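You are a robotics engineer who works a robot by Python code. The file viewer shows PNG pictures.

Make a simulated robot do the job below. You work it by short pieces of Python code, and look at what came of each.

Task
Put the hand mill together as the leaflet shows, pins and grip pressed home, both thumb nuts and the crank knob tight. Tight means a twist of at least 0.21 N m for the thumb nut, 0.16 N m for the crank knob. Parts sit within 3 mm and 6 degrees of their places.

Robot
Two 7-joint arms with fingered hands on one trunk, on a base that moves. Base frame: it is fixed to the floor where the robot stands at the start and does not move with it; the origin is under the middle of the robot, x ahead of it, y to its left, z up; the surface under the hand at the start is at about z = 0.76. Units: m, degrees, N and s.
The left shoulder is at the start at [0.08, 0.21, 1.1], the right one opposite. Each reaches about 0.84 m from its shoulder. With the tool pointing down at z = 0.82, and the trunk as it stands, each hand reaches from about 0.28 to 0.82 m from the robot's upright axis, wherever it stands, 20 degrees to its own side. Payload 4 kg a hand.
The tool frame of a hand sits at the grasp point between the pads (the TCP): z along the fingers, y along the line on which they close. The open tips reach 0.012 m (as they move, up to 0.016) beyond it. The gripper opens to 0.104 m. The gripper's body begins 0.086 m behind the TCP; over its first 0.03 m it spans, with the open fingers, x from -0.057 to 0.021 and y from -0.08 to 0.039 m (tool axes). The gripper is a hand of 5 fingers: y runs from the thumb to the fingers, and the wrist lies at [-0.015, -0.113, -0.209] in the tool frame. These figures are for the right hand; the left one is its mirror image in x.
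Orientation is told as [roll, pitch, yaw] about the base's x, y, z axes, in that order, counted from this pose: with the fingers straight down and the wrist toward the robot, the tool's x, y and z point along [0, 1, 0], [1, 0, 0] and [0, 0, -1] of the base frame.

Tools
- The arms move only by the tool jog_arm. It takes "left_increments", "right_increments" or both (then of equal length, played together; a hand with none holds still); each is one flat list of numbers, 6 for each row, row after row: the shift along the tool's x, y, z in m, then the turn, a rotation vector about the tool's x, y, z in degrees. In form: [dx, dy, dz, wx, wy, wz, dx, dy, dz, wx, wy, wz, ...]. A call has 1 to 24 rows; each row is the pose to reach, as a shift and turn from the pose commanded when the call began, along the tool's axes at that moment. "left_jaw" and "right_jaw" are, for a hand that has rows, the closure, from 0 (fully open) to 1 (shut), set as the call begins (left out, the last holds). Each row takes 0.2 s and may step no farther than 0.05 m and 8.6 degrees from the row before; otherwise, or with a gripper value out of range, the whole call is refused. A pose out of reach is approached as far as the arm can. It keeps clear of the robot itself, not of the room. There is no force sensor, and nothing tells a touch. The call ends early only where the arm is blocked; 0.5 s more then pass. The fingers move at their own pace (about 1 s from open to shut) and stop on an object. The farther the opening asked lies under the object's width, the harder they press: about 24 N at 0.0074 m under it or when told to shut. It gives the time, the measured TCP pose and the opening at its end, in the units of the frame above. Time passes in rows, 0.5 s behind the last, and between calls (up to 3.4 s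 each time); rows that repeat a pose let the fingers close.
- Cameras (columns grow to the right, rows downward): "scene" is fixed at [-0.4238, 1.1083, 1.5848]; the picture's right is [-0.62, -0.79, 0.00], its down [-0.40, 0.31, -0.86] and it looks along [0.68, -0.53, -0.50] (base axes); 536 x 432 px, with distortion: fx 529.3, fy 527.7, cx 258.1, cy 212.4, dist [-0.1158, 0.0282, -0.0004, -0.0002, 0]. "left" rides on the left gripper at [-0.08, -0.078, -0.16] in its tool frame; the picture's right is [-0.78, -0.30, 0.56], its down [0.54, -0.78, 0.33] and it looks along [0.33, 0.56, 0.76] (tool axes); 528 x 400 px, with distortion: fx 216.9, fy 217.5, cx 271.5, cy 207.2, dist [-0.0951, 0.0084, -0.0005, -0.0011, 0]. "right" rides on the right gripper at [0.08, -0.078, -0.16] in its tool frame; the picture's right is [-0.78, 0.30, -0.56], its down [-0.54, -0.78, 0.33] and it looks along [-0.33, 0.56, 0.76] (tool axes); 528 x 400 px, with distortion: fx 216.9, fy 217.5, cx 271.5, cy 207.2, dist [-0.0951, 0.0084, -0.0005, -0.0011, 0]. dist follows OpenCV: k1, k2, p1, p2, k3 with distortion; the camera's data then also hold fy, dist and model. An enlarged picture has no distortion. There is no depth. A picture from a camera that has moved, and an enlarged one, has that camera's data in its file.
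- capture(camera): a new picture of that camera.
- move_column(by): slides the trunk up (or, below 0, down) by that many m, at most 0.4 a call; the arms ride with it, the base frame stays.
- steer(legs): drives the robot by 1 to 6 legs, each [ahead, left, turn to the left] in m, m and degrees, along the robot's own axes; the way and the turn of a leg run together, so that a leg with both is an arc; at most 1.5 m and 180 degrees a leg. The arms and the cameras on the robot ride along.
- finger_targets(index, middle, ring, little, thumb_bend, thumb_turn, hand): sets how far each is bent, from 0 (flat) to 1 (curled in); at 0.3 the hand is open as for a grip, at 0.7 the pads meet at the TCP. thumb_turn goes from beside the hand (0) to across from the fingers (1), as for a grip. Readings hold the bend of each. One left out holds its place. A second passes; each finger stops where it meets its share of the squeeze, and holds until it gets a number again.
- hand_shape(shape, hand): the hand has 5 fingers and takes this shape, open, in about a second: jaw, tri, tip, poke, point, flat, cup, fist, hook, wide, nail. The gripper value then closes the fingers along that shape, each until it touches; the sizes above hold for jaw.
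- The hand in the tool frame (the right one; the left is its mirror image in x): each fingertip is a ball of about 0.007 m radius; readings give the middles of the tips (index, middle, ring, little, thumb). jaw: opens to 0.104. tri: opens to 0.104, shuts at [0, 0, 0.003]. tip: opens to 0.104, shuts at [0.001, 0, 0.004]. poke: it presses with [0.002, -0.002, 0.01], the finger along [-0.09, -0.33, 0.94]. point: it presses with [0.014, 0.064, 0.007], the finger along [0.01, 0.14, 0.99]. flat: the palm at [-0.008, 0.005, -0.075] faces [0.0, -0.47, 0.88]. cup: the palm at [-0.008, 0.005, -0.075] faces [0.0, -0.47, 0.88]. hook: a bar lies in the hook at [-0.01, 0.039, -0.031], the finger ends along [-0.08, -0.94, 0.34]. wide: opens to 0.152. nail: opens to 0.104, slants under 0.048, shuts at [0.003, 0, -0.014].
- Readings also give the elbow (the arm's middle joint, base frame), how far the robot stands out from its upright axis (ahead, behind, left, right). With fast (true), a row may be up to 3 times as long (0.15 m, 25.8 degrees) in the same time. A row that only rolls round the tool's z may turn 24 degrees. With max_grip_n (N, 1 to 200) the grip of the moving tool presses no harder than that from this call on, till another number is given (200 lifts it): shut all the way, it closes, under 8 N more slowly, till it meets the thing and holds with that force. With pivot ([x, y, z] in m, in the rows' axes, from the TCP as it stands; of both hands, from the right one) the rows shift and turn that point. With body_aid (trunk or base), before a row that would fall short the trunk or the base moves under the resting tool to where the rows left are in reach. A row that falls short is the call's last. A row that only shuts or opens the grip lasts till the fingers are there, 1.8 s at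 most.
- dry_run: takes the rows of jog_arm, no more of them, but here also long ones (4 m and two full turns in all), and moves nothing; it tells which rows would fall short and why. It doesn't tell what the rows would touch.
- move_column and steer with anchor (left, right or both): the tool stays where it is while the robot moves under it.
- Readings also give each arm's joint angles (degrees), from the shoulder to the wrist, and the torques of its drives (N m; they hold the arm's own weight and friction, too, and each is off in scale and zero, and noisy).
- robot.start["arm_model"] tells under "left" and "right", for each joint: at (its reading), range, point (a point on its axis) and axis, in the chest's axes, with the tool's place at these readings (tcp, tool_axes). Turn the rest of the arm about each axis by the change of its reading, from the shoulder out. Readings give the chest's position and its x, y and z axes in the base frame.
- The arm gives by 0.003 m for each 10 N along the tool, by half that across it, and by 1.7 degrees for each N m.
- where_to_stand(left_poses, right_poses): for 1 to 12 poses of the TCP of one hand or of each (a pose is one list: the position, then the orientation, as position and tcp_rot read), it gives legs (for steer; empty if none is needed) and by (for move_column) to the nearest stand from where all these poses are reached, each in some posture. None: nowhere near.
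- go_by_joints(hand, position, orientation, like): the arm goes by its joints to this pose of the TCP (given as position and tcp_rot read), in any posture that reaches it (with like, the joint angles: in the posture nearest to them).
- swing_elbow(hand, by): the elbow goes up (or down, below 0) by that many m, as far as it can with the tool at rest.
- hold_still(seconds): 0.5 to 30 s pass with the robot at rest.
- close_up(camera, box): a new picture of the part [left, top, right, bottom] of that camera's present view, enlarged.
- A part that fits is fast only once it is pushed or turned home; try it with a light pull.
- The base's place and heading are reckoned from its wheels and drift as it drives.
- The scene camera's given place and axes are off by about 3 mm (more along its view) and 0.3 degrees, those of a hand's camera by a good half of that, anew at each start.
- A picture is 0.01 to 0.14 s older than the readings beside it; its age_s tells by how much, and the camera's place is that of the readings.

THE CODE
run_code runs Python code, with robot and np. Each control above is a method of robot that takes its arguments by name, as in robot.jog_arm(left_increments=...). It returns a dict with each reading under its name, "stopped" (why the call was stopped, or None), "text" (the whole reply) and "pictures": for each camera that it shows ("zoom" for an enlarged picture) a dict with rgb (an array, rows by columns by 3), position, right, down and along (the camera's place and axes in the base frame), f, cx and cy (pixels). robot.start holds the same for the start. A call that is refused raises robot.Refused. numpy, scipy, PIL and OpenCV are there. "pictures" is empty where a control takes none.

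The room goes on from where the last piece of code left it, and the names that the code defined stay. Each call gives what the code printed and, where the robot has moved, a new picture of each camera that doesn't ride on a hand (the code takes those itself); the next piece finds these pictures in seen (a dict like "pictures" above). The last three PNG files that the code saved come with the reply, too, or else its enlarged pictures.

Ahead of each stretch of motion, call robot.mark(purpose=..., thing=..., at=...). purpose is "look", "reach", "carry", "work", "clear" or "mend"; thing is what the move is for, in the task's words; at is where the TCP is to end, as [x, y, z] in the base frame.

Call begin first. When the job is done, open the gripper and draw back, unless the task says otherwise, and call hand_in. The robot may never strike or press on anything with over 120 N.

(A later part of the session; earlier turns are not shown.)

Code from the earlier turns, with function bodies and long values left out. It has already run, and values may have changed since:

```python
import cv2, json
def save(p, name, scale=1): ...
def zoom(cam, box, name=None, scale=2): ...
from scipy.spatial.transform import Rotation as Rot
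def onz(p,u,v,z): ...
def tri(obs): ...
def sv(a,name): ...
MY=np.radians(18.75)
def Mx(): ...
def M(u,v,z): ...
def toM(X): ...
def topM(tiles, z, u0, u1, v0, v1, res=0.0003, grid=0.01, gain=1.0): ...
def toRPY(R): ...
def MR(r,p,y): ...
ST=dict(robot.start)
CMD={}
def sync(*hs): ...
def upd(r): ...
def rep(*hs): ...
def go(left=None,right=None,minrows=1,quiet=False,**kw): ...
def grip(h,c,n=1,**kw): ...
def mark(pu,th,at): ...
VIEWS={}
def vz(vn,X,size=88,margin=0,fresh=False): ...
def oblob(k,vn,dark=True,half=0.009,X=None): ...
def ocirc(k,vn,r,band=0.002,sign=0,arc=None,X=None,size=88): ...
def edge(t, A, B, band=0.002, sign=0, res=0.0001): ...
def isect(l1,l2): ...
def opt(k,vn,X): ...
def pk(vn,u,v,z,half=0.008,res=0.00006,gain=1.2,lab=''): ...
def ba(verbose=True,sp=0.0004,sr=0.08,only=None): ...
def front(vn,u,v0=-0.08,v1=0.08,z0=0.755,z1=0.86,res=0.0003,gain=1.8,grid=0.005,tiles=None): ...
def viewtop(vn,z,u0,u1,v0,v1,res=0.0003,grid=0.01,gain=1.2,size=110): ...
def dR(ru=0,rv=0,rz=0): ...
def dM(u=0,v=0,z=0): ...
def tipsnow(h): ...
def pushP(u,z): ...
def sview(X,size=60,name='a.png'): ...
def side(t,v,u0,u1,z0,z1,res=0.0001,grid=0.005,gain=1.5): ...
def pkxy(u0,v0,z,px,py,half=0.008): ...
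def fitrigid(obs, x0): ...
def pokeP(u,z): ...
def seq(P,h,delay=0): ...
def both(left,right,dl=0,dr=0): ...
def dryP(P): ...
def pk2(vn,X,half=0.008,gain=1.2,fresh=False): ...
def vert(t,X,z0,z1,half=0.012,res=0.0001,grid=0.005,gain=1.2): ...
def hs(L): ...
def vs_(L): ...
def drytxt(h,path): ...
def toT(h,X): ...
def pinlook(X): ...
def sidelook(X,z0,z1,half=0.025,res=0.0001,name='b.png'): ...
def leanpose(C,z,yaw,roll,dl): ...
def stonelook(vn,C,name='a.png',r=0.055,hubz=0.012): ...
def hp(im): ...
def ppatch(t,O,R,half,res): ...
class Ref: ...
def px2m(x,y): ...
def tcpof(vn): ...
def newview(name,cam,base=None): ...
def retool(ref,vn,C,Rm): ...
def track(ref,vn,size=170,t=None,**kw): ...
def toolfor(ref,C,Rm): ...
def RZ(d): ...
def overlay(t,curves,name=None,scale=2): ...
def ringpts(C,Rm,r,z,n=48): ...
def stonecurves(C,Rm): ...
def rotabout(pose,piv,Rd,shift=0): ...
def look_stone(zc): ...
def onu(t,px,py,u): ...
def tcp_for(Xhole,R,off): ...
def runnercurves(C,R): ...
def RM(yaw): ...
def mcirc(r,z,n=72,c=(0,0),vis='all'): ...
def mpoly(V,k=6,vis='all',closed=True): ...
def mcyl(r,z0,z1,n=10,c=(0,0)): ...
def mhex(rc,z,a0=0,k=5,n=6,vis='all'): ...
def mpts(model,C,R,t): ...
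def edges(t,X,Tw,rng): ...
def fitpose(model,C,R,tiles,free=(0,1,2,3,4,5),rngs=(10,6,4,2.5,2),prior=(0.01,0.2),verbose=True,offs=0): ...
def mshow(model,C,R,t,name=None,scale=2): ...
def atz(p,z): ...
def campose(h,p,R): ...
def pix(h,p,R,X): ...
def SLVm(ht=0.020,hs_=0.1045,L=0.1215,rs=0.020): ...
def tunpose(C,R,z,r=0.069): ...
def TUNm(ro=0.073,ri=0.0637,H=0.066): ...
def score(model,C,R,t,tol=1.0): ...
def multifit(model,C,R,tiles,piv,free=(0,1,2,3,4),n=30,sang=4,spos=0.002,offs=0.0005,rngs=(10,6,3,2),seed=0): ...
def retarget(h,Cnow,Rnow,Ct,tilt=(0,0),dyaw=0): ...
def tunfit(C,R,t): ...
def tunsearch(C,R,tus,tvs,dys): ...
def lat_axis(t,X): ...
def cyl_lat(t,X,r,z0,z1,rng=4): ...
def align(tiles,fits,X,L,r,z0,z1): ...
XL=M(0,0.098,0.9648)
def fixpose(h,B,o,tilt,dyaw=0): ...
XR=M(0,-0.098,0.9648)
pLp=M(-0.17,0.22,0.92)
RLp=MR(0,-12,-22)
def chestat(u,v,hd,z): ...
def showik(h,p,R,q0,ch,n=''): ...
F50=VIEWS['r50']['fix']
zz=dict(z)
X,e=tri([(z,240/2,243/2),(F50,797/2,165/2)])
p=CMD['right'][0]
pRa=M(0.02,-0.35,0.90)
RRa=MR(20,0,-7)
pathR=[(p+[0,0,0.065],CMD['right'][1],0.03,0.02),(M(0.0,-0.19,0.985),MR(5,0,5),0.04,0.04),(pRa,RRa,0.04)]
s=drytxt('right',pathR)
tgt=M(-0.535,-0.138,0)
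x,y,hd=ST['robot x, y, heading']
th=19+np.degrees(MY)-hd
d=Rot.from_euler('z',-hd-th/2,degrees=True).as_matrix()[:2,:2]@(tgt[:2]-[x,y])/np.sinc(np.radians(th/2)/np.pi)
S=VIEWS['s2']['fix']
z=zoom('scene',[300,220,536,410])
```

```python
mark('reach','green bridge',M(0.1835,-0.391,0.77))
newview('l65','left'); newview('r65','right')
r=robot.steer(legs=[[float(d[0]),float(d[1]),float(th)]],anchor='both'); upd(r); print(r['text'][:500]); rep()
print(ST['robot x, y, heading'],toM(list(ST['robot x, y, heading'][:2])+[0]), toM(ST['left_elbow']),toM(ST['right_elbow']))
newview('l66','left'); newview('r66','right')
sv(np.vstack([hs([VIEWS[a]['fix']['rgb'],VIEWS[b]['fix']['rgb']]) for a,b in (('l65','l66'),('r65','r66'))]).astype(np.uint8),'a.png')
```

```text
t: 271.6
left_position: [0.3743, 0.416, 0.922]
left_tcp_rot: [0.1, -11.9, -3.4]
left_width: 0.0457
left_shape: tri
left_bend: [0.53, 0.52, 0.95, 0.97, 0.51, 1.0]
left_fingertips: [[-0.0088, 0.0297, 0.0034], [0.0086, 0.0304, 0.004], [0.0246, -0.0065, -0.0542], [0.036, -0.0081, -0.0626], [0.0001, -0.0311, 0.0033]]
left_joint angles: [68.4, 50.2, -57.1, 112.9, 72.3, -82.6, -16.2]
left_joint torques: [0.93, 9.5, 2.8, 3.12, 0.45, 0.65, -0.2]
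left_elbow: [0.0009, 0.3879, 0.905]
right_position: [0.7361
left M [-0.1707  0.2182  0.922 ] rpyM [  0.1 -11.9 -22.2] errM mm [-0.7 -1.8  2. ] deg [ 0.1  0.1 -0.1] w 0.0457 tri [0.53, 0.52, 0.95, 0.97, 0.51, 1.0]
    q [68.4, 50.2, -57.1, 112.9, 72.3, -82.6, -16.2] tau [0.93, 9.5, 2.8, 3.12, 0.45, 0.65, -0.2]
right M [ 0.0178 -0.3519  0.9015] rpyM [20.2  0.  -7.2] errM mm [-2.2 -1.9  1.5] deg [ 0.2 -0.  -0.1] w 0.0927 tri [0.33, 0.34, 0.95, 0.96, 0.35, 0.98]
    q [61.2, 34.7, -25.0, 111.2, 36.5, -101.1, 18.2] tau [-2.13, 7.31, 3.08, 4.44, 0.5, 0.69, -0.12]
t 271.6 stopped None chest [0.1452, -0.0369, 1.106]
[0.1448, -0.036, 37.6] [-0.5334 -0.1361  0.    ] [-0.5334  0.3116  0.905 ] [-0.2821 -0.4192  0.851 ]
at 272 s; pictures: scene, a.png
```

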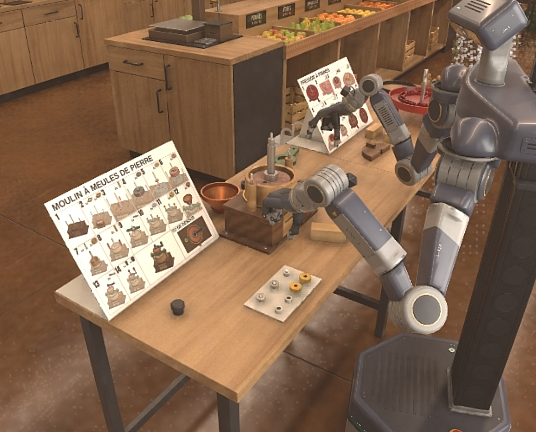

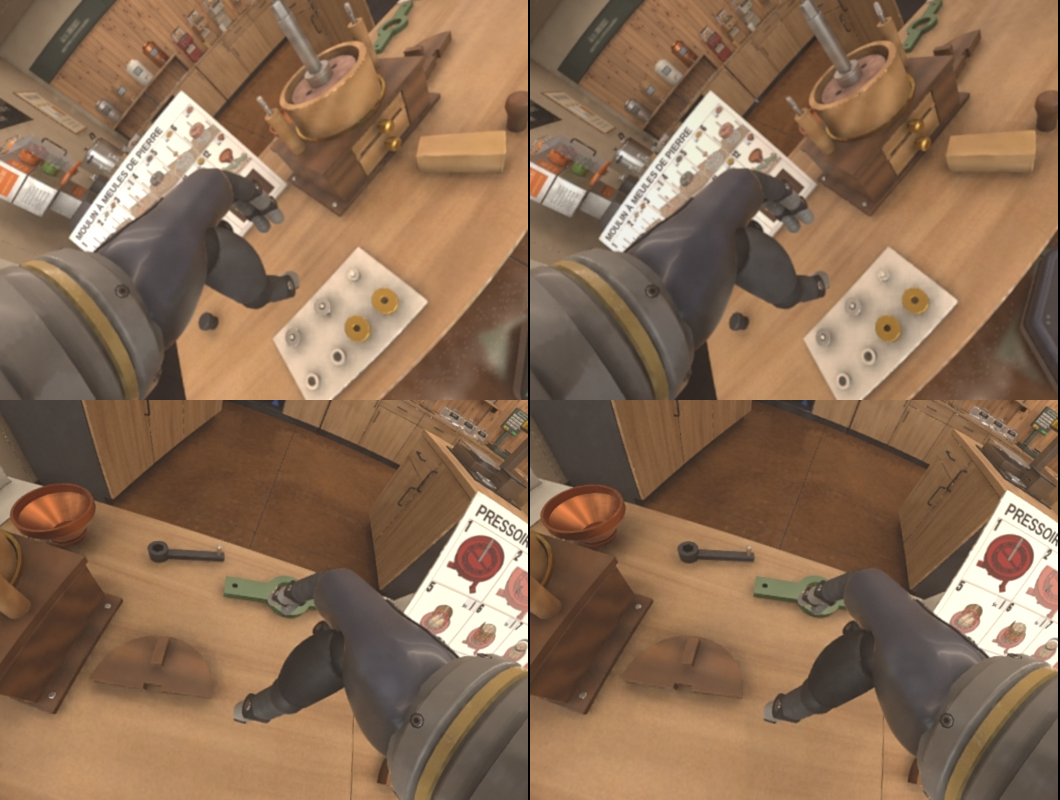

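```python
def shift(ta,tb,u,v,z,half=0.035,res=0.0003):
    A,B=[cv2.cvtColor(topM([t],z,u-half,u+half,v-half,v+half,res,0,1.0).astype(np.uint8),cv2.COLOR_RGB2GRAY).astype(np.float32) for t in (ta,tb)]
    W=np.eye(2,3,dtype=np.float32); cc,W=cv2.findTransformECC(A,B,W,cv2.MOTION_TRANSLATION,(3,100,1e-6),None,5)
    return np.array([-W[1,2],-W[0,2]])*res*1e3,cc
for a,b,L in [('l65','l66',[(-0.2,0.215,0.775),(-0.172,0.285,0.775),(-0.09,0.12,0.77),(-0.17,-0.02,0.79)]),('r65','r66',[(0.0,-0.2,0.775),(0.187,-0.15,0.775),(0.167,-0.294,0.774),(-0.075,-0.13,0.768),(0.171,0.015,0.82)])]:
    for u,v,z_ in L:
        try: s,cc=shift(VIEWS[a]['fix'],VIEWS[b]['fix'],u,v,z_); print(a,(u,v),s.round(2),round(cc,3))
        except Exception as e: print('fail')
for n in ('l65','l66','r65','r66'): print(n,toM(tcpof(n)[0]))
```

```text
l65 (-0.2, 0.215) [-0.35 -0.21] 0.984
l65 (-0.172, 0.285) [-0.61 -0.4 ] 0.971
l65 (-0.09, 0.12) [-0.21 -0.32] 0.99
l65 (-0.17, -0.02) [-1.77  1.01] 0.947
r65 (0.0, -0.2) [-0.03  0.13] 0.914
r65 (0.187, -0.15) [-0.79 -0.08] 0.995
r65 (0.167, -0.294) [-0.57  0.2 ] 0.995
r65 (-0.075, -0.13) [ 0.18 -0.03] 0.995
r65 (0.171, 0.015) [-1.01 -0.47] 0.983
l65 [-0.17    0.2182  0.9198]
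l66 [-0.1696  0.2177  0.9196]
r65 [ 0.0192 -0.3506  0.9007]
r66 [ 0.0187 -0.3506  0.9006]
at 272 s; pictures: none, as the robot has not moved
```

```python
r=robot.hand_shape(shape='tip',hand='right'); upd(r); sync()
Rb=MR(27,0,-7); hovB=M(0.1835,-0.392,0.81)
print(drytxt('right',[(M(0.13,-0.385,0.86),Rb,0.04),(hovB,Rb,0.03),(atz(hovB,0.7695),Rb,0.02)]))
go(right=[(M(0.13,-0.385,0.86),Rb,0.04),(hovB,Rb,0.03)],right_jaw=0.0); print(toM(ST['right_elbow']),ST['right_fingertips'])
def BRm(th=0.0145,ro=0.0417,ri=0.0266,L=0.114,w=0.018):
    xn=np.sqrt(ro**2-w**2); out=[]
    for z,vis in ((0,'top'),(-th,'bottom')):
        c=mcirc(ro,z,72,vis=vis); k=np.abs(c['P'][:,1])>w+0.002; out.append({kk:(v[k] if kk!='vis' else v) for kk,v in c.items()})
        for s in (1,-1):
            V=np.array([[xn,-w,z],[L,-w,z],[L,w,z],[xn,w,z]])*[s,s,1]; out.append(mpoly(V,12,vis,closed=False))
    out+=[mcirc(ri,0,48,vis='face'),mcirc(0.0048,0,20,(0.098,0),'face'),mcirc(0.0048,0,20,(-0.098,0),'face')]
    return out
BR=BRm()
newview('r67','right'); Tr=tcpof('r67'); print(toM(Tr[0]))
tr=vz('r67',M(0.18,-0.37,0.774),230,fresh=True); ts=sview(M(0.1835,-0.391,0.774),70,None)
fb=fitpose(BR,M(0.1835,-0.391,0.774),RM(-79.1),[tr],free=(0,1,5),rngs=(6,4,3,2))
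mshow(BR,*fb,tr,'a.png'); mshow(BR,*fb,ts,'b.png')
```

```text
every row is in reach
right M [ 0.1863 -0.3882  0.8094] rpyM [27.  -0.1 -6.8] errM mm [ 2.8  3.8 -0.6] deg [-0.  -0.1  0.2] w 0.102 tip [0.31, 0.93, 0.95, 0.96, 0.3, 0.97]
    q [50.7, 47.0, -20.6, 61.8, 42.5, -70.2, 2.1] tau [-1.96, 11.79, 3.25, 6.48, 0.77, 0.63, -0.11]
t 275.2 stopped None chest [0.1453, -0.0368, 1.106]
[-0.2186 -0.4251  0.8877] [[-0.0001, 0.0569, 0.003], [-0.0087, -0.0027, -0.0475], [-0.0246, -0.0067, -0.056], [-0.036, -0.0079, -0.0619], [-0.0006, -0.0598, 0.0016]]
[ 0.1855 -0.3883  0.8094]
fit C [ 0.1844 -0.391   0.774 ] tilt(u,v)deg [0. 0.] yaw -79.1 inl [0.44]
at 275 s; pictures: scene, a.png, b.png
```

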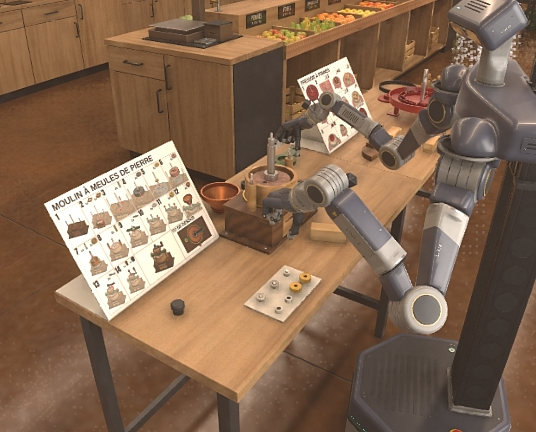

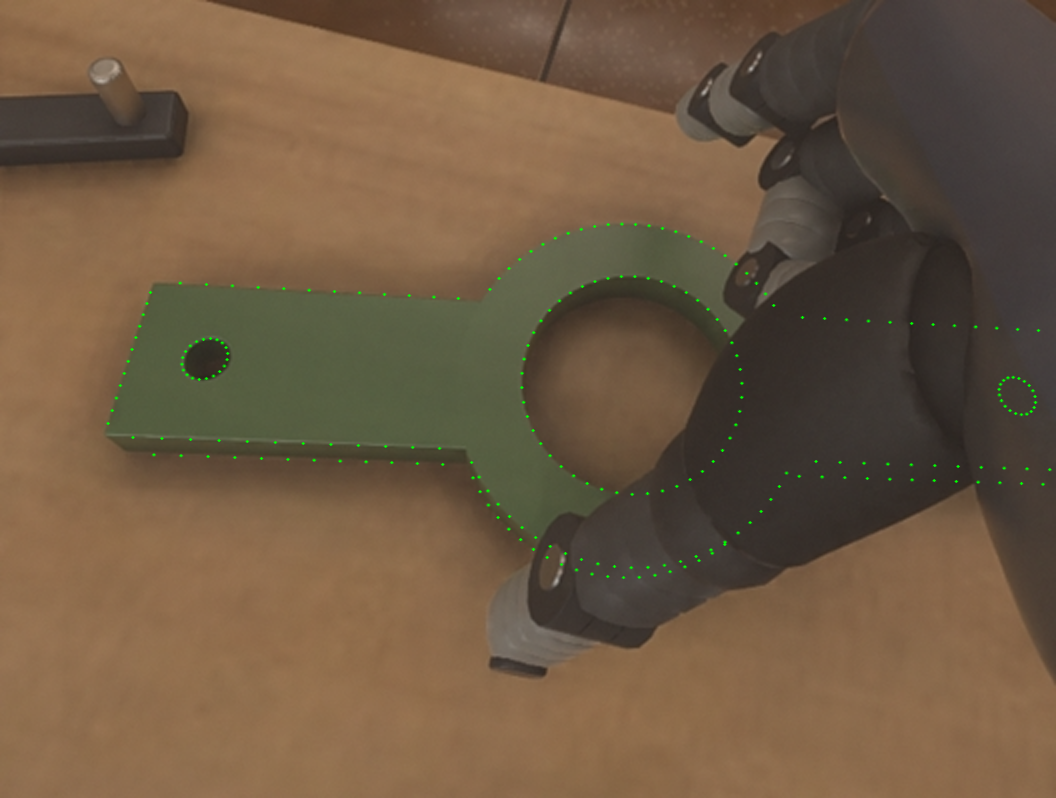

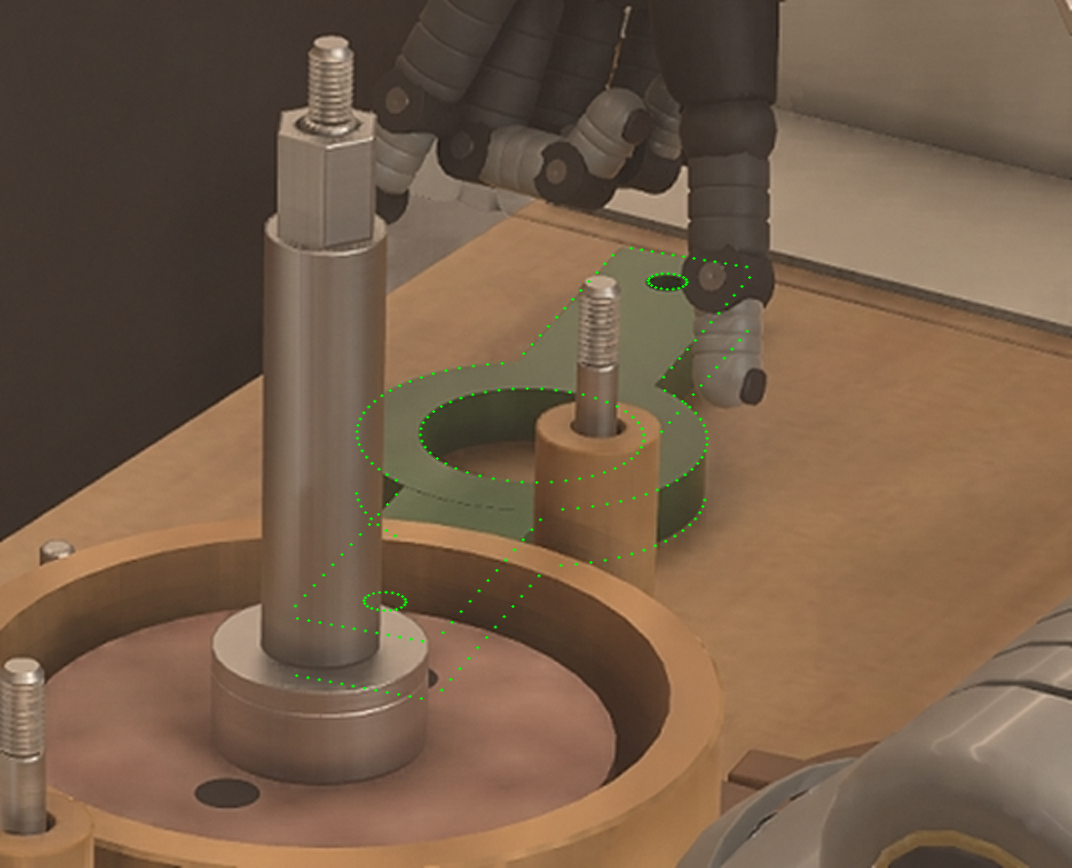

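```python
CMD['right']=(CMD['right'][0]+dM(0.0022,0.0019,-0.0015),CMD['right'][1]); CMD['left']=(pLp,RLp)
p=CMD['right'][0]+dM(0,-0.0033,0); print(toM(p))
go(right=[(atz(p,0.780),Rb,0.012,0.003),(atz(p,0.7692),Rb,0.005)],right_jaw=0.04); print(toM(ST['right_elbow']),toM(tipsnow('right')[0]))
newview('r68','right'); Tr=tcpof('r68'); print(toM(Tr[0]))
tr=vz('r68',M(0.18,-0.37,0.774),260,fresh=True); ts=sview(M(0.1835,-0.391,0.774),50,None)
fb=fitpose(BR,*fb,[tr],free=(0,1,5),rngs=(6,4,3,2)); print('rel',(fb[0]-Tr[0])@RM(-7))
fb2=fitpose(BR,*fb,[tr],free=(0,1,2,5),rngs=(3,2))
mshow(BR,*fb,tr,'a.png'); save(ts,'b.png',2)
```

```text
[ 0.1857 -0.3934  0.8085]
right M [ 0.1839 -0.3932  0.771 ] rpyM [27.  -0.1 -6.8] errM mm [-1.8  0.2  1.8] deg [-0.  -0.1  0.2] w 0.0974 tip [0.32, 0.93, 0.95, 0.96, 0.32, 0.97]
    q [51.6, 44.8, -22.0, 58.0, 44.2, -65.2, -1.8] tau [-1.89, 10.93, 3.62, 6.83, 0.89, 0.58, -0.16]
t 276.4 stopped None chest [0.1454, -0.0368, 1.106]
[-0.2294 -0.4241  0.8801] [[ 0.2395 -0.3984  0.768 ]
 [ 0.1777 -0.4218  0.808 ]
 [ 0.1716 -0.4398  0.809 ]
 [ 0.1684 -0.4524  0.809 ]
 [ 0.1267 -0.3855  0.769 ]]
[ 0.1839 -0.392   0.7716]
fit C [ 0.1841 -0.3899  0.774 ] tilt(u,v)deg [0. 0.] yaw -79.0 inl [0.44]
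rel [-0.0001  0.002   0.0024]
fit C [ 0.1838 -0.3901  0.7747] tilt(u,v)deg [0. 0.] yaw -79.0 inl [0.45]
at 276 s; pictures: scene, a.png, b.png
```

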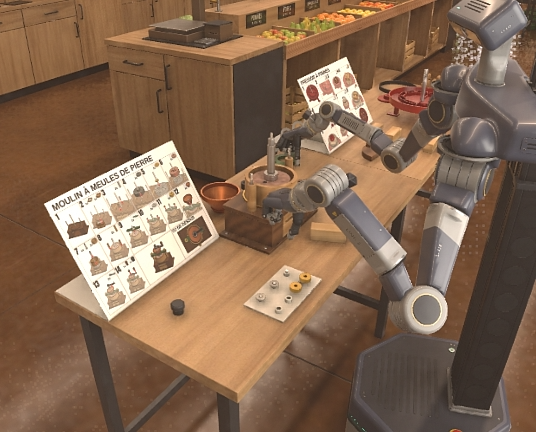

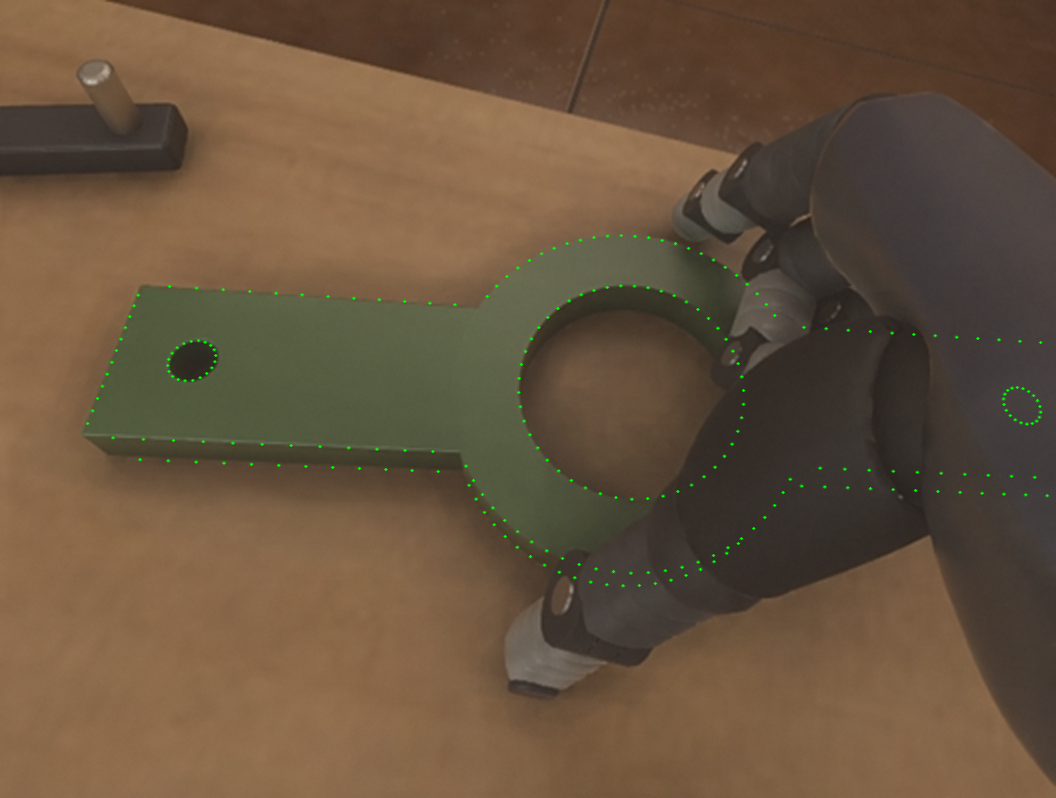

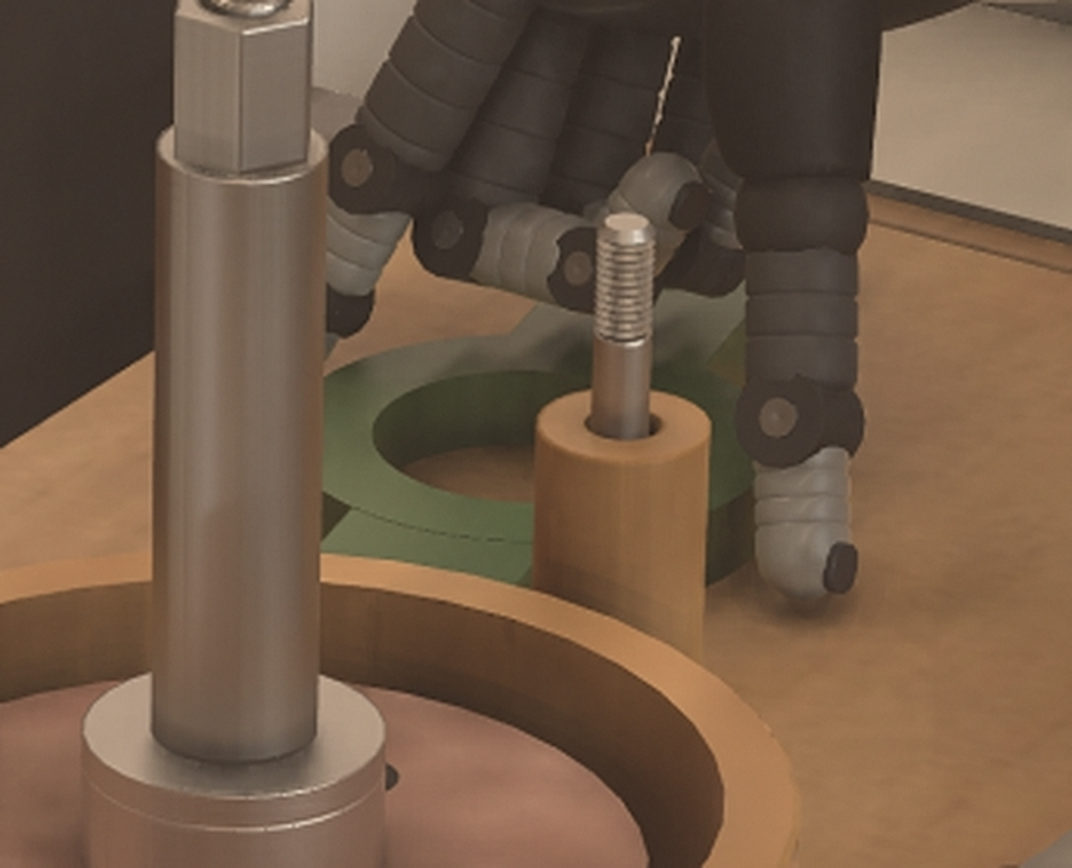

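```python
go(right=[(CMD['right'][0]+dM(0.0008,0.0011,-0.0008),Rb,0.004)],quiet=True)
grip('right',0.45,max_grip_n=200)
newview('r69','right'); Tr=tcpof('r69'); tr=vz('r69',M(0.18,-0.37,0.774),260,fresh=True); fb=fitpose(BR,*fb,[tr],free=(0,1,5),rngs=(6,4,3,2)); print('rel',(fb[0]-Tr[0])@RM(-7))
bT=Tr[1].T@(fb[0]-Tr[0]); bR=Tr[1].T@fb[1]
mark('carry','green bridge',M(0,0,0.946))
p=CMD['right'][0]
go(right=[(p+[0,0,0.008],Rb,0.003),(p+[0,0,0.035],Rb,0.010)])
newview('r70','right'); Tr=tcpof('r70'); C=Tr[0]+Tr[1]@bT; R=Tr[1]@bR; print(ST['right_fingertips'])
tr=vz('r70',C+dM(0,0.02,0),260,fresh=True); ts=sview(C,70,None)
f1=fitpose(BR,C,R,[tr],rngs=(8,6,4,3,2),prior=(0.003,0.1)); f2=fitpose(BR,*f1,[ts],rngs=(6,4,3,2),prior=(0.001,0.05))
mshow(BR,*f1,tr,'a.png'); mshow(BR,*f2,ts,'b.png')
```

```text
right M [ 0.1855 -0.3931  0.7716] rpyM [27.   0.  -6.9] errM mm [-1.  -0.8  3.2] deg [ 0.  -0.   0.1] w 0.0833 tip [0.41, 0.94, 0.97, 0.98, 0.36, 0.98]
    q [51.4, 45.1, -21.9, 57.6, 44.2, -65.1, -1.7] tau [-2.43, 9.7, 2.3, 5.43, 0.68, 0.13, -0.24]
t 277.8 stopped None chest [0.1449, -0.037, 1.1061]
    tips [[0.0005, 0.043, 0.0045], [-0.0088, -0.0028, -0.0486], [-0.0253, -0.0065, -0.0581], [-0.0358, -0.0078, -0.0632], [0.0019, -0.0476, 0.0036]]
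fit C [ 0.1823 -0.3894  0.774 ] tilt(u,v)deg [0. 0.] yaw -79.1 inl [0.47]
rel [-0.0019  0.0018  0.0022]
right M [ 0.1851 -0.3915  0.8026] rpyM [27.  -0.1 -6.8] errM mm [-1.4  0.8 -0.8] deg [-0.  -0.1  0.2] w 0.083 tip [0.42, 1.0, 1.0, 1.0, 0.36, 0.99]
    q [51.5, 46.9, -21.6, 61.1, 43.3, -69.2, 1.4] tau [-1.8, 13.34, 4.75, 7.51, 1.34, 0.81, -0.06]
t 279.4 stopped None chest [0.1468, -0.0346, 1.1044]
[[-0.0005, 0.043, 0.0043], [-0.0086, -0.0024, -0.0586], [-0.0249, -0.0051, -0.0655], [-0.037, -0.0057, -0.0707], [0.0007, -0.0473, 0.0034]]
fit C [ 0.1828 -0.3907  0.804 ] tilt(u,v)deg [-0.67 -0.47] yaw -79.2 inl [0.47]
fit C [ 0.1845 -0.3914  0.8041] tilt(u,v)deg [-0.34  0.04] yaw -79.4 inl [0.48]
at 279 s; pictures: scene, a.png, b.png
```

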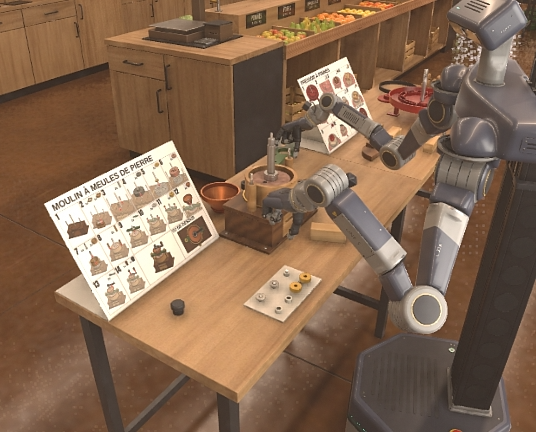

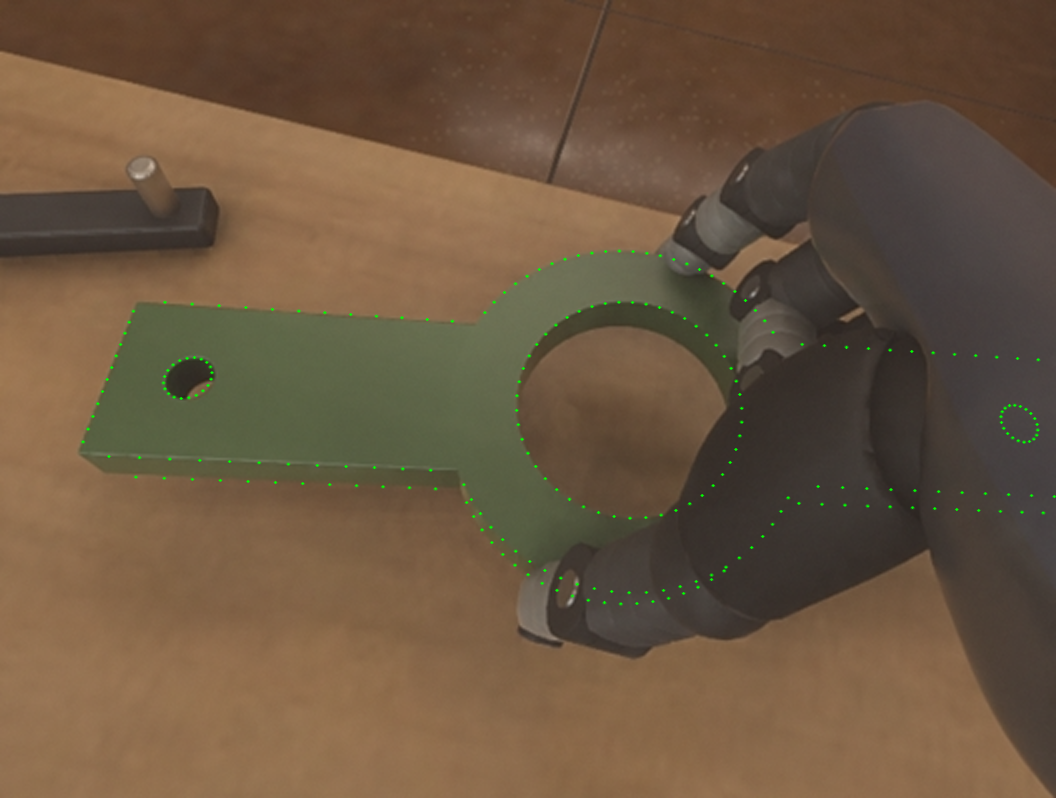

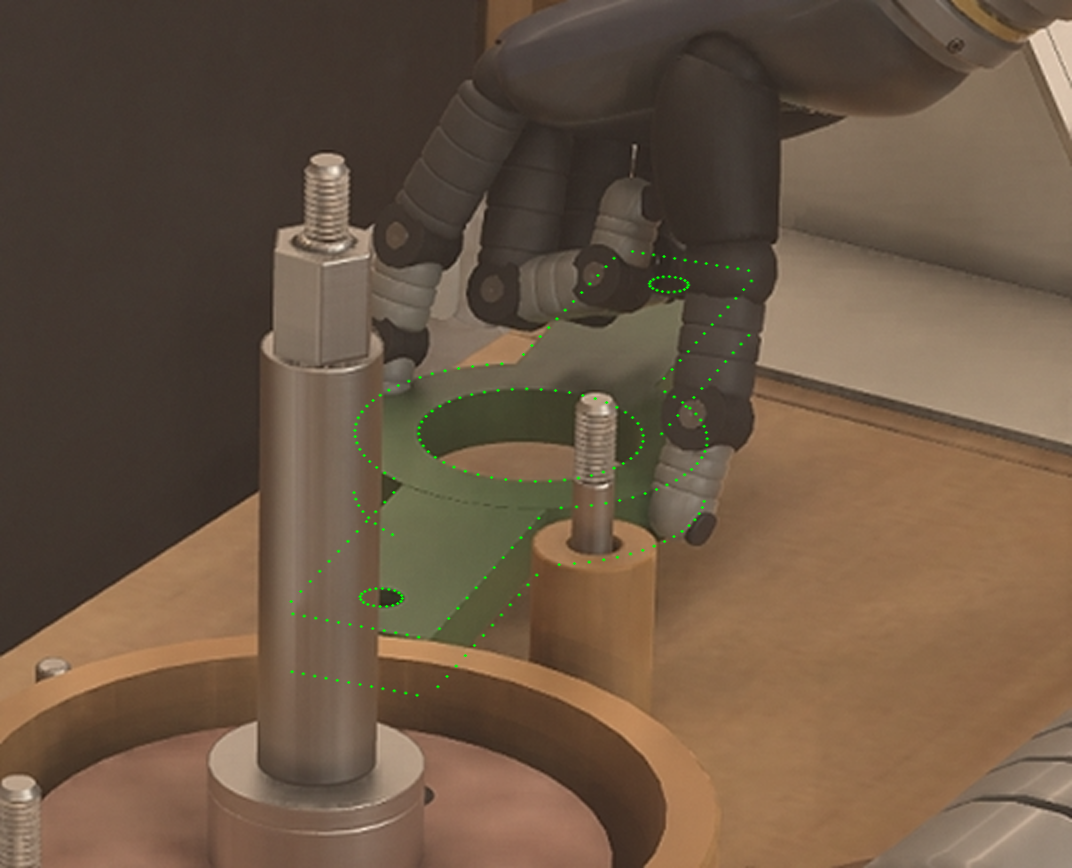

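```python
bT=Tr[1].T@(f1[0]-Tr[0]); bR=Tr[1].T@(dR(-0.2,0.15,0)@f1[1])
Rm=RM(-90)@bR.T; print(toRPY(Rm)-[0,0,np.degrees(MY)])
path=[(M(0.18,-0.37,0.90),Rb,0.025,0.05),(tcp_for(M(0.09,-0.13,1.092),Rm,bT),Rm,0.035,0.05),(tcp_for(M(0,0,1.092),Rm,bT),Rm,0.025,0.012),(tcp_for(M(0,0,1.075),Rm,bT),Rm,0.015)]
s=drytxt('right',path); print(s); print(drytxt('right',path+[(tcp_for(M(0,0,0.95),Rm,bT),Rm,0.03)]))
if s.startswith('every'):
    go(right=path)
    newview('r71','right'); Tr=tcpof('r71'); C=Tr[0]+Tr[1]@bT; R=Tr[1]@bR; print(toM(C),ST['right_fingertips'])
    tr=vz('r71',C+dM(0,0.02,0),260,fresh=True); ts=sview(C-[0,0,0.02],110,None)
    f1=fitpose(BR,C,R,[tr],rngs=(8,6,4,3,2),prior=(0.003,0.1)); f2=fitpose(BR,*f1,[ts],rngs=(6,4,3,2),prior=(0.001,0.05))
    mshow(BR,*f1,tr,'a.png'); mshow(BR,*f2,ts,'b.png')
```

```text
[ 26.6968   0.3758 -17.6614]
every row is in reach
every row is in reach
right M [-0.0012 -0.0012  1.0766] rpyM [ 26.6   0.5 -17.4] errM mm [-2.4  0.5  3. ] deg [-0.1  0.1  0.3] w 0.0829 tip [0.42, 1.0, 1.0, 1.0, 0.36, 0.99]
    q [13.2, 84.3, -49.8, 95.0, 37.3, -114.0, 96.1] tau [-1.45, 10.69, 7.39, 2.78, -0.89, 0.69, -0.09]
t 284.8 stopped None chest [0.1466, -0.0353, 1.1046]
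[-0.0029  0.0008  1.0768] [[-0.0005, 0.043, 0.0043], [-0.0086, -0.0024, -0.0586], [-0.0251, -0.0039, -0.0656], [-0.037, -0.0057, -0.0707], [0.0019, -0.0458, 0.0042]]
fit C [-0.0027  0.0012  1.0771] tilt(u,v)deg [ 0.42 -0.89] yaw -91.0 inl [0.46]
fit C [-0.0011 -0.0008  1.0773] tilt(u,v)deg [ 0.52 -0.64] yaw -90.4 inl [0.58]
at 285 s; pictures: scene, a.png, b.png
```

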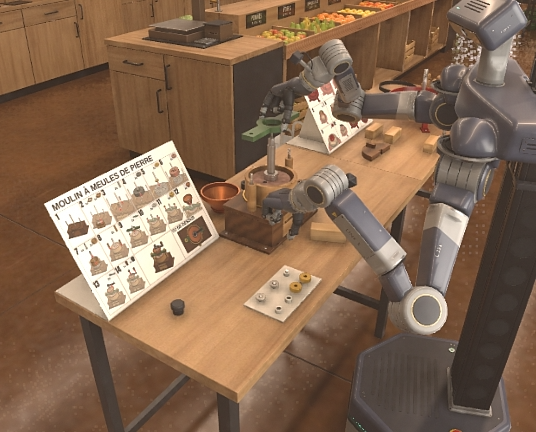

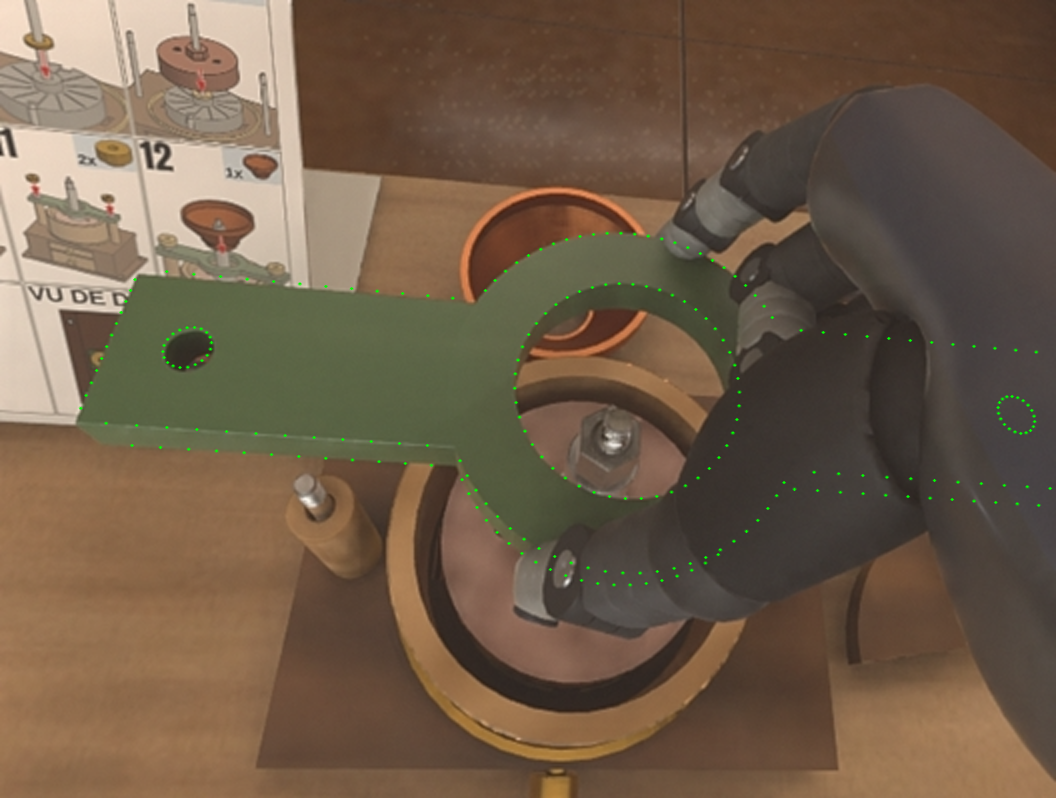

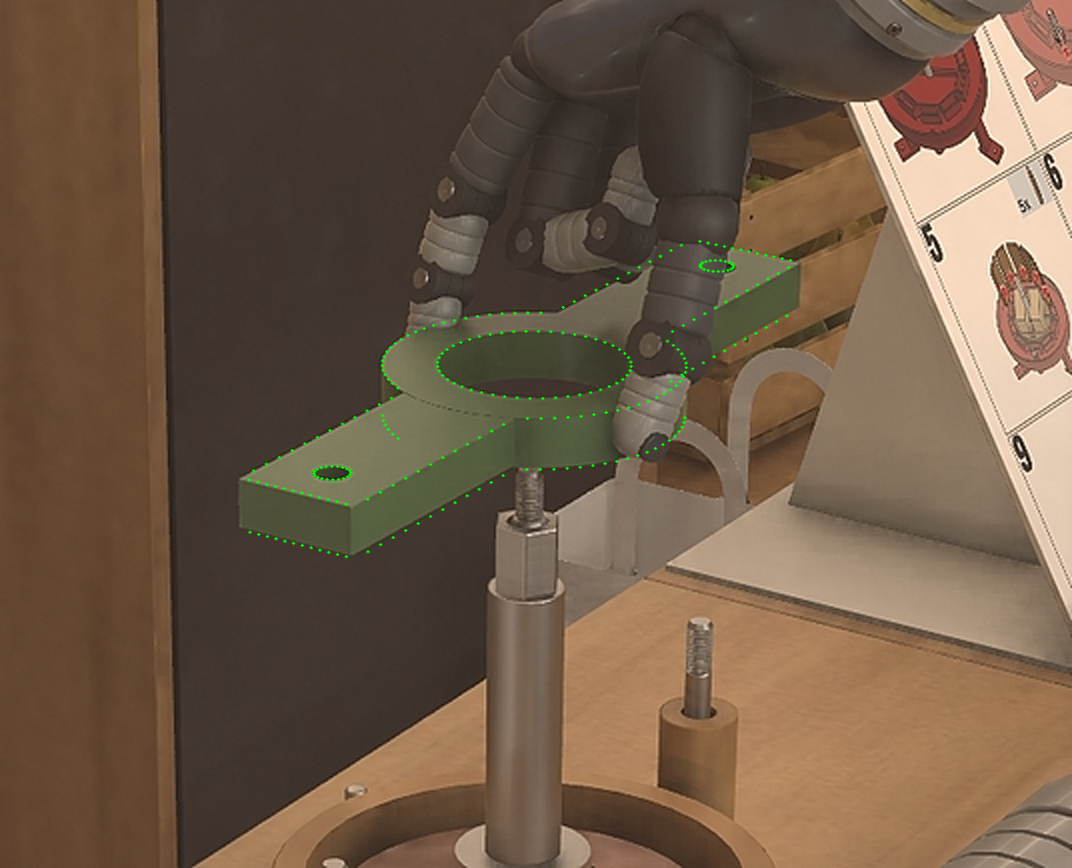

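```python
BR=BRm(th=0.014)
f1=fitpose(BR,*f1,[tr],rngs=(3,2),prior=(0.003,0.1)); f2=fitpose(BR,*f2,[ts],rngs=(3,2),prior=(0.001,0.05))
bT=Tr[1].T@(f1[0]-Tr[0]); bR=Tr[1].T@f1[1]
p1,R1=fixpose('right',M(-0.002,0.0005,1.077),(-0.002,0.0005),(0.45,-0.7),0.6)
go(right=[(p1+[0,0,-0.01],R1,0.008,0.004),(p1+[0,0,-0.092],R1,0.014)])
newview('r72','right'); newview('l72','left'); Tr=tcpof('r72'); C=Tr[0]+Tr[1]@bT; R=Tr[1]@bR; print(toM(C),ST['right_fingertips'])
tr=vz('r72',C+dM(0,0.02,0),260,fresh=True); ts=sview(C-[0,0,0.02],110,None); tl=vz('l72',M(0,0.02,0.97),190,fresh=True)
f1=fitpose(BR,C,R,[tr],rngs=(8,6,4,3,2),prior=(0.003,0.1)); f2=fitpose(BR,*f1,[ts],rngs=(6,4,3,2),prior=(0.001,0.05)); f3=fitpose(BR,*f1,[tl],rngs=(6,4,3,2),prior=(0.001,0.05))
mshow(BR,*f1,tr,'a.png'); mshow(BR,*f2,ts,'b.png'); mshow(BR,*f3,tl,'c.png')
```

```text
fit C [-0.0027  0.0012  1.0772] tilt(u,v)deg [ 0.58 -0.78] yaw -91.0 inl [0.45]
fit C [-0.001  -0.001   1.0772] tilt(u,v)deg [ 0.45 -0.66] yaw -90.4 inl [0.69]
right M [ 0.0006 -0.0032  0.9829] rpyM [ 26.   -0.3 -16.8] errM mm [-2.6 -1.1  1.3] deg [-0.2  0.   0.2] w 0.0829 tip [0.42, 1.0, 1.0, 1.0, 0.36, 0.99]
    q [21.9, 79.6, -67.7, 101.4, 38.5, -101.1, 106.4] tau [-2.13, 10.04, 8.53, 2.68, -1.23, 0.38, 0.04]
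t 286.8 stopped None chest [0.1461, -0.0354, 1.1026]
[-0.002  -0.0009  0.9839] [[-0.0005, 0.043, 0.0043], [-0.0086, -0.0024, -0.0586], [-0.0251, -0.0039, -0.0656], [-0.037, -0.0057, -0.0707], [0.0014, -0.0462, 0.0045]]
fit C [-0.002  -0.0011  0.9839] tilt(u,v)deg [-0.11  0.  ] yaw -90.2 inl [0.41]
fit C [-0.0001 -0.002   0.9836] tilt(u,v)deg [0.06 0.27] yaw -89.7 inl [0.66]
fit C [-0.0013 -0.0013  0.9842] tilt(u,v)deg [-0.1   0.38] yaw -89.6 inl [0.6]
at 287 s; pictures: scene, a.png, b.png, c.png
```

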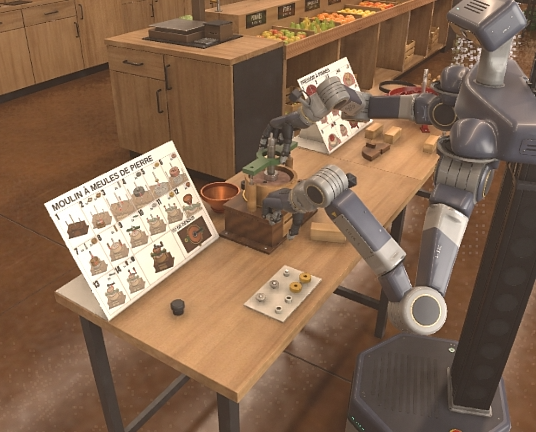

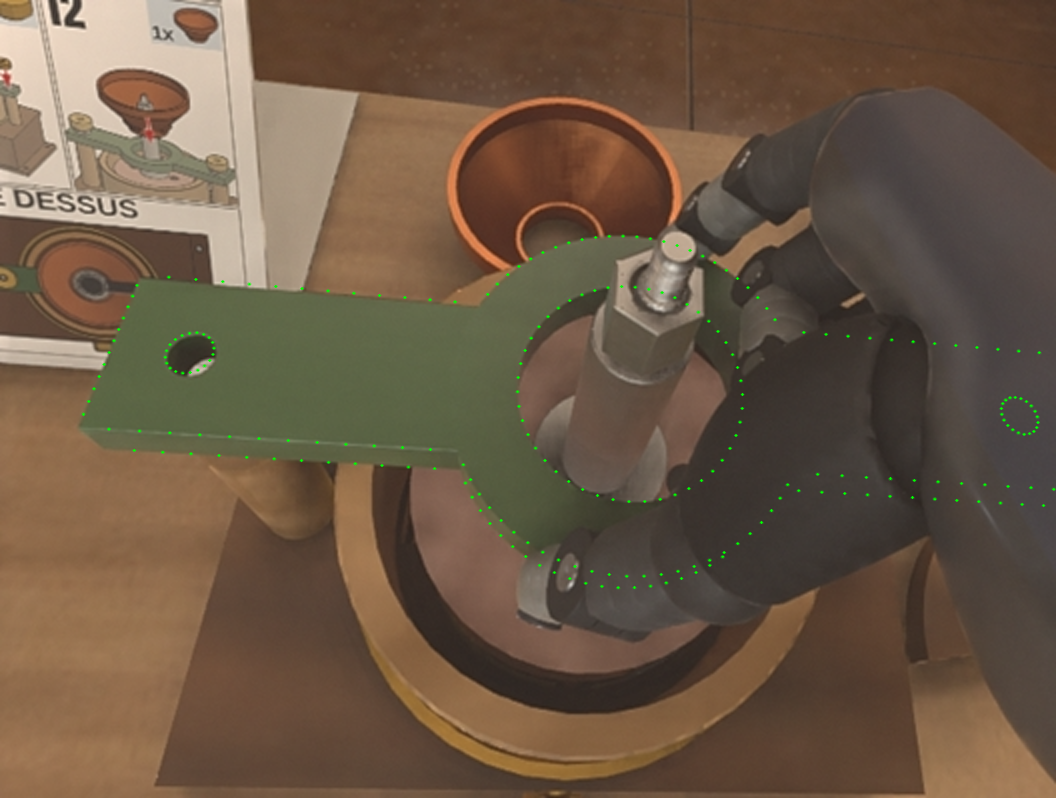

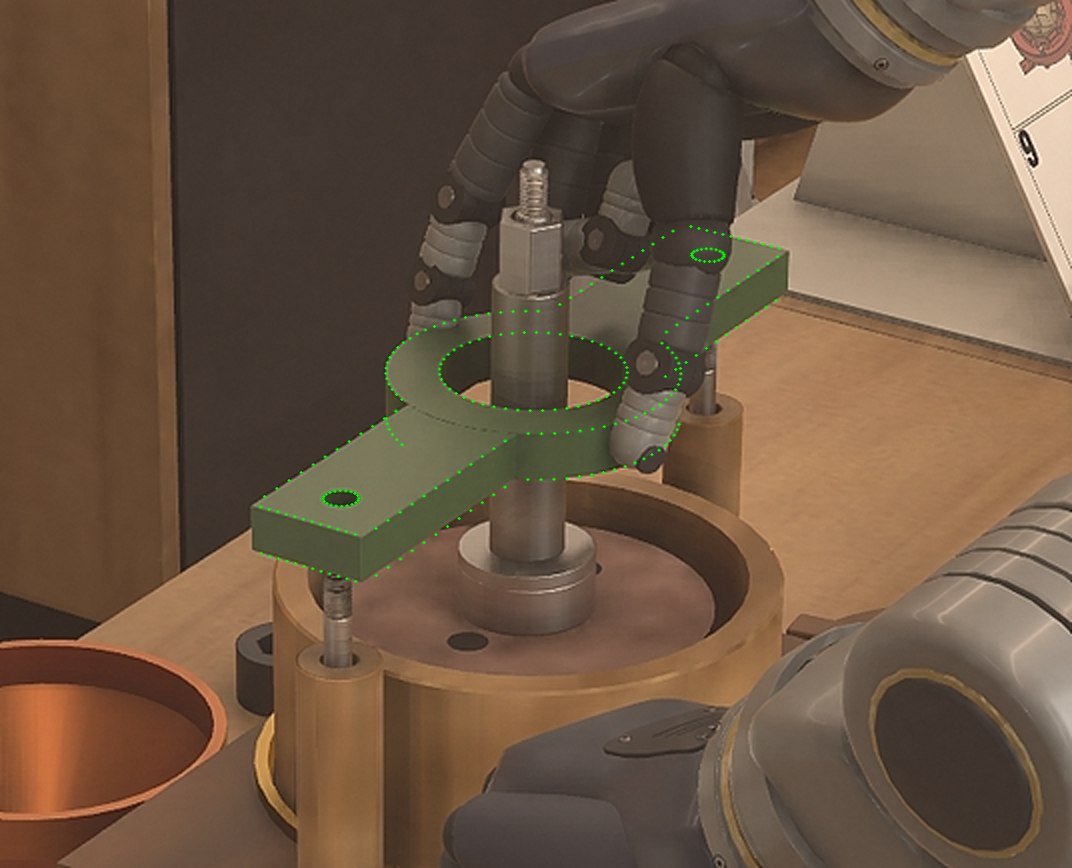

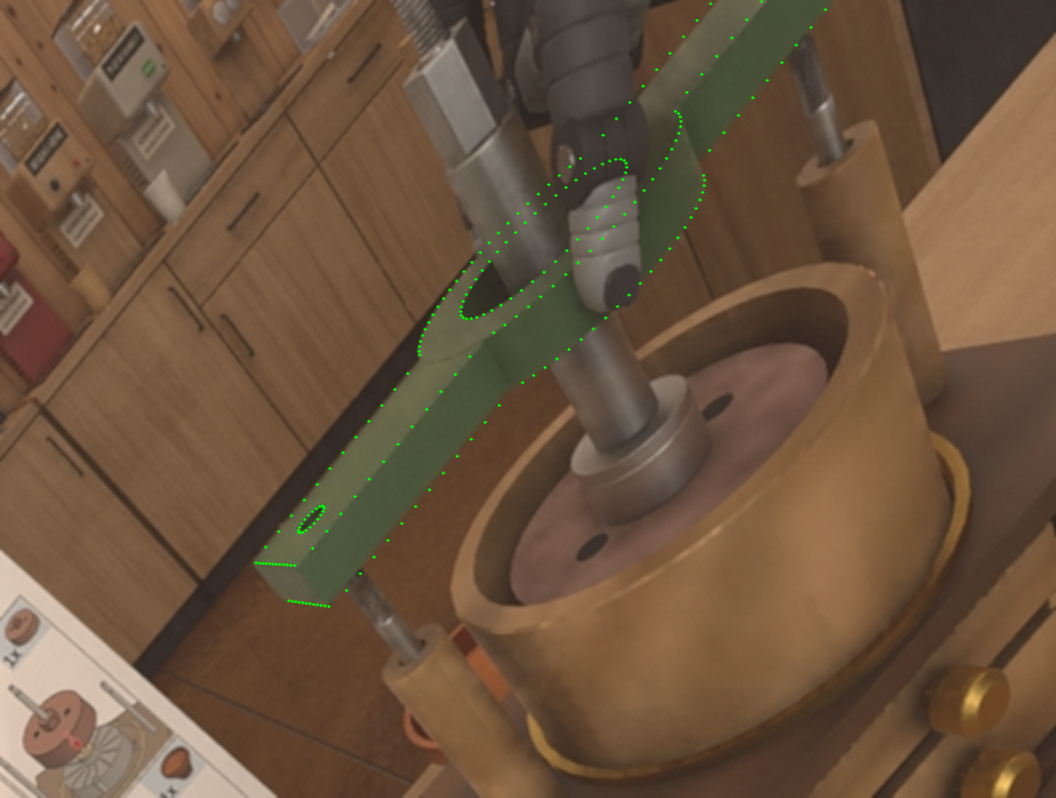

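```python
for X,s in ((XL,-1),(XR,1)):
    print('stud',toM(X))
    fits=[(f[0]+s*0.098*f[1][:,0],f[1]) for f in (f2,f3)]
    A=[];b=[]
    for cam,f in zip(('s','l'),fits):
        t=sview(atz(X,0.95),30,None) if cam=='s' else vz('l72',atz(X,0.95),45,fresh=True)
        e=lat_axis(t,X); sl,sc=cyl_lat(t,X,0.004,0.938,0.947,rng=8); B=f[0]-0.014*f[1][:,2]
        A.append((e@Mx())[:2]); b.append((B-X)@e-sl); print('  ',cam,A[-1].round(2),round(sl*1e3,2),round(sc,2),'off',round(b[-1]*1e3,2))
    print('  ->',(np.linalg.solve(A,b)*1e3).round(2))
t=vz('r72',M(0,0,1.03),70,fresh=True); fsl=fitpose([mhex(0.0098,0,30,6,vis='top'),mcirc(0.011,-0.02,36,vis='near'),mcirc(0.003,0.0159,20)],M(0,0,1.0305),RM(30),[t],free=(0,1,5),rngs=(10,6,3,2))
t2=vz('r72',M(0,0.098,0.975),50,fresh=True); a=overlay(t2,[ringpts(XL,Mx(),0.0028,0,24),ringpts(f1[0]-0.098*f1[1][:,0],f1[1],0.0048,0,24),ringpts(f1[0]-0.098*f1[1][:,0],f1[1],0.0048,-0.014,24)],'a.png')
print('left hole r cam',toM(f1[0]-0.098*f1[1][:,0]))
```

```text
stud [0.     0.098  0.9648]
   s [-0.83 -0.56] 0.56 0.87 off 1.02
   l [-0.28 -0.96] 0.88 0.89 off 1.07
  -> [-0.6  -0.93]
stud [-0.     -0.098   0.9648]
   s [-0.87 -0.5 ] 0.6 0.55 off 0.12
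   l [-0.69 -0.73] 0.53 0.74 off 0.84
  -> [ 1.13 -2.22]
fit C [-0.001   0.0003  1.0305] tilt(u,v)deg [0. 0.] yaw 32.2 inl [0.26]
left hole r cam [-0.0016  0.0969  0.9839]
at 287 s; pictures: a.png
```

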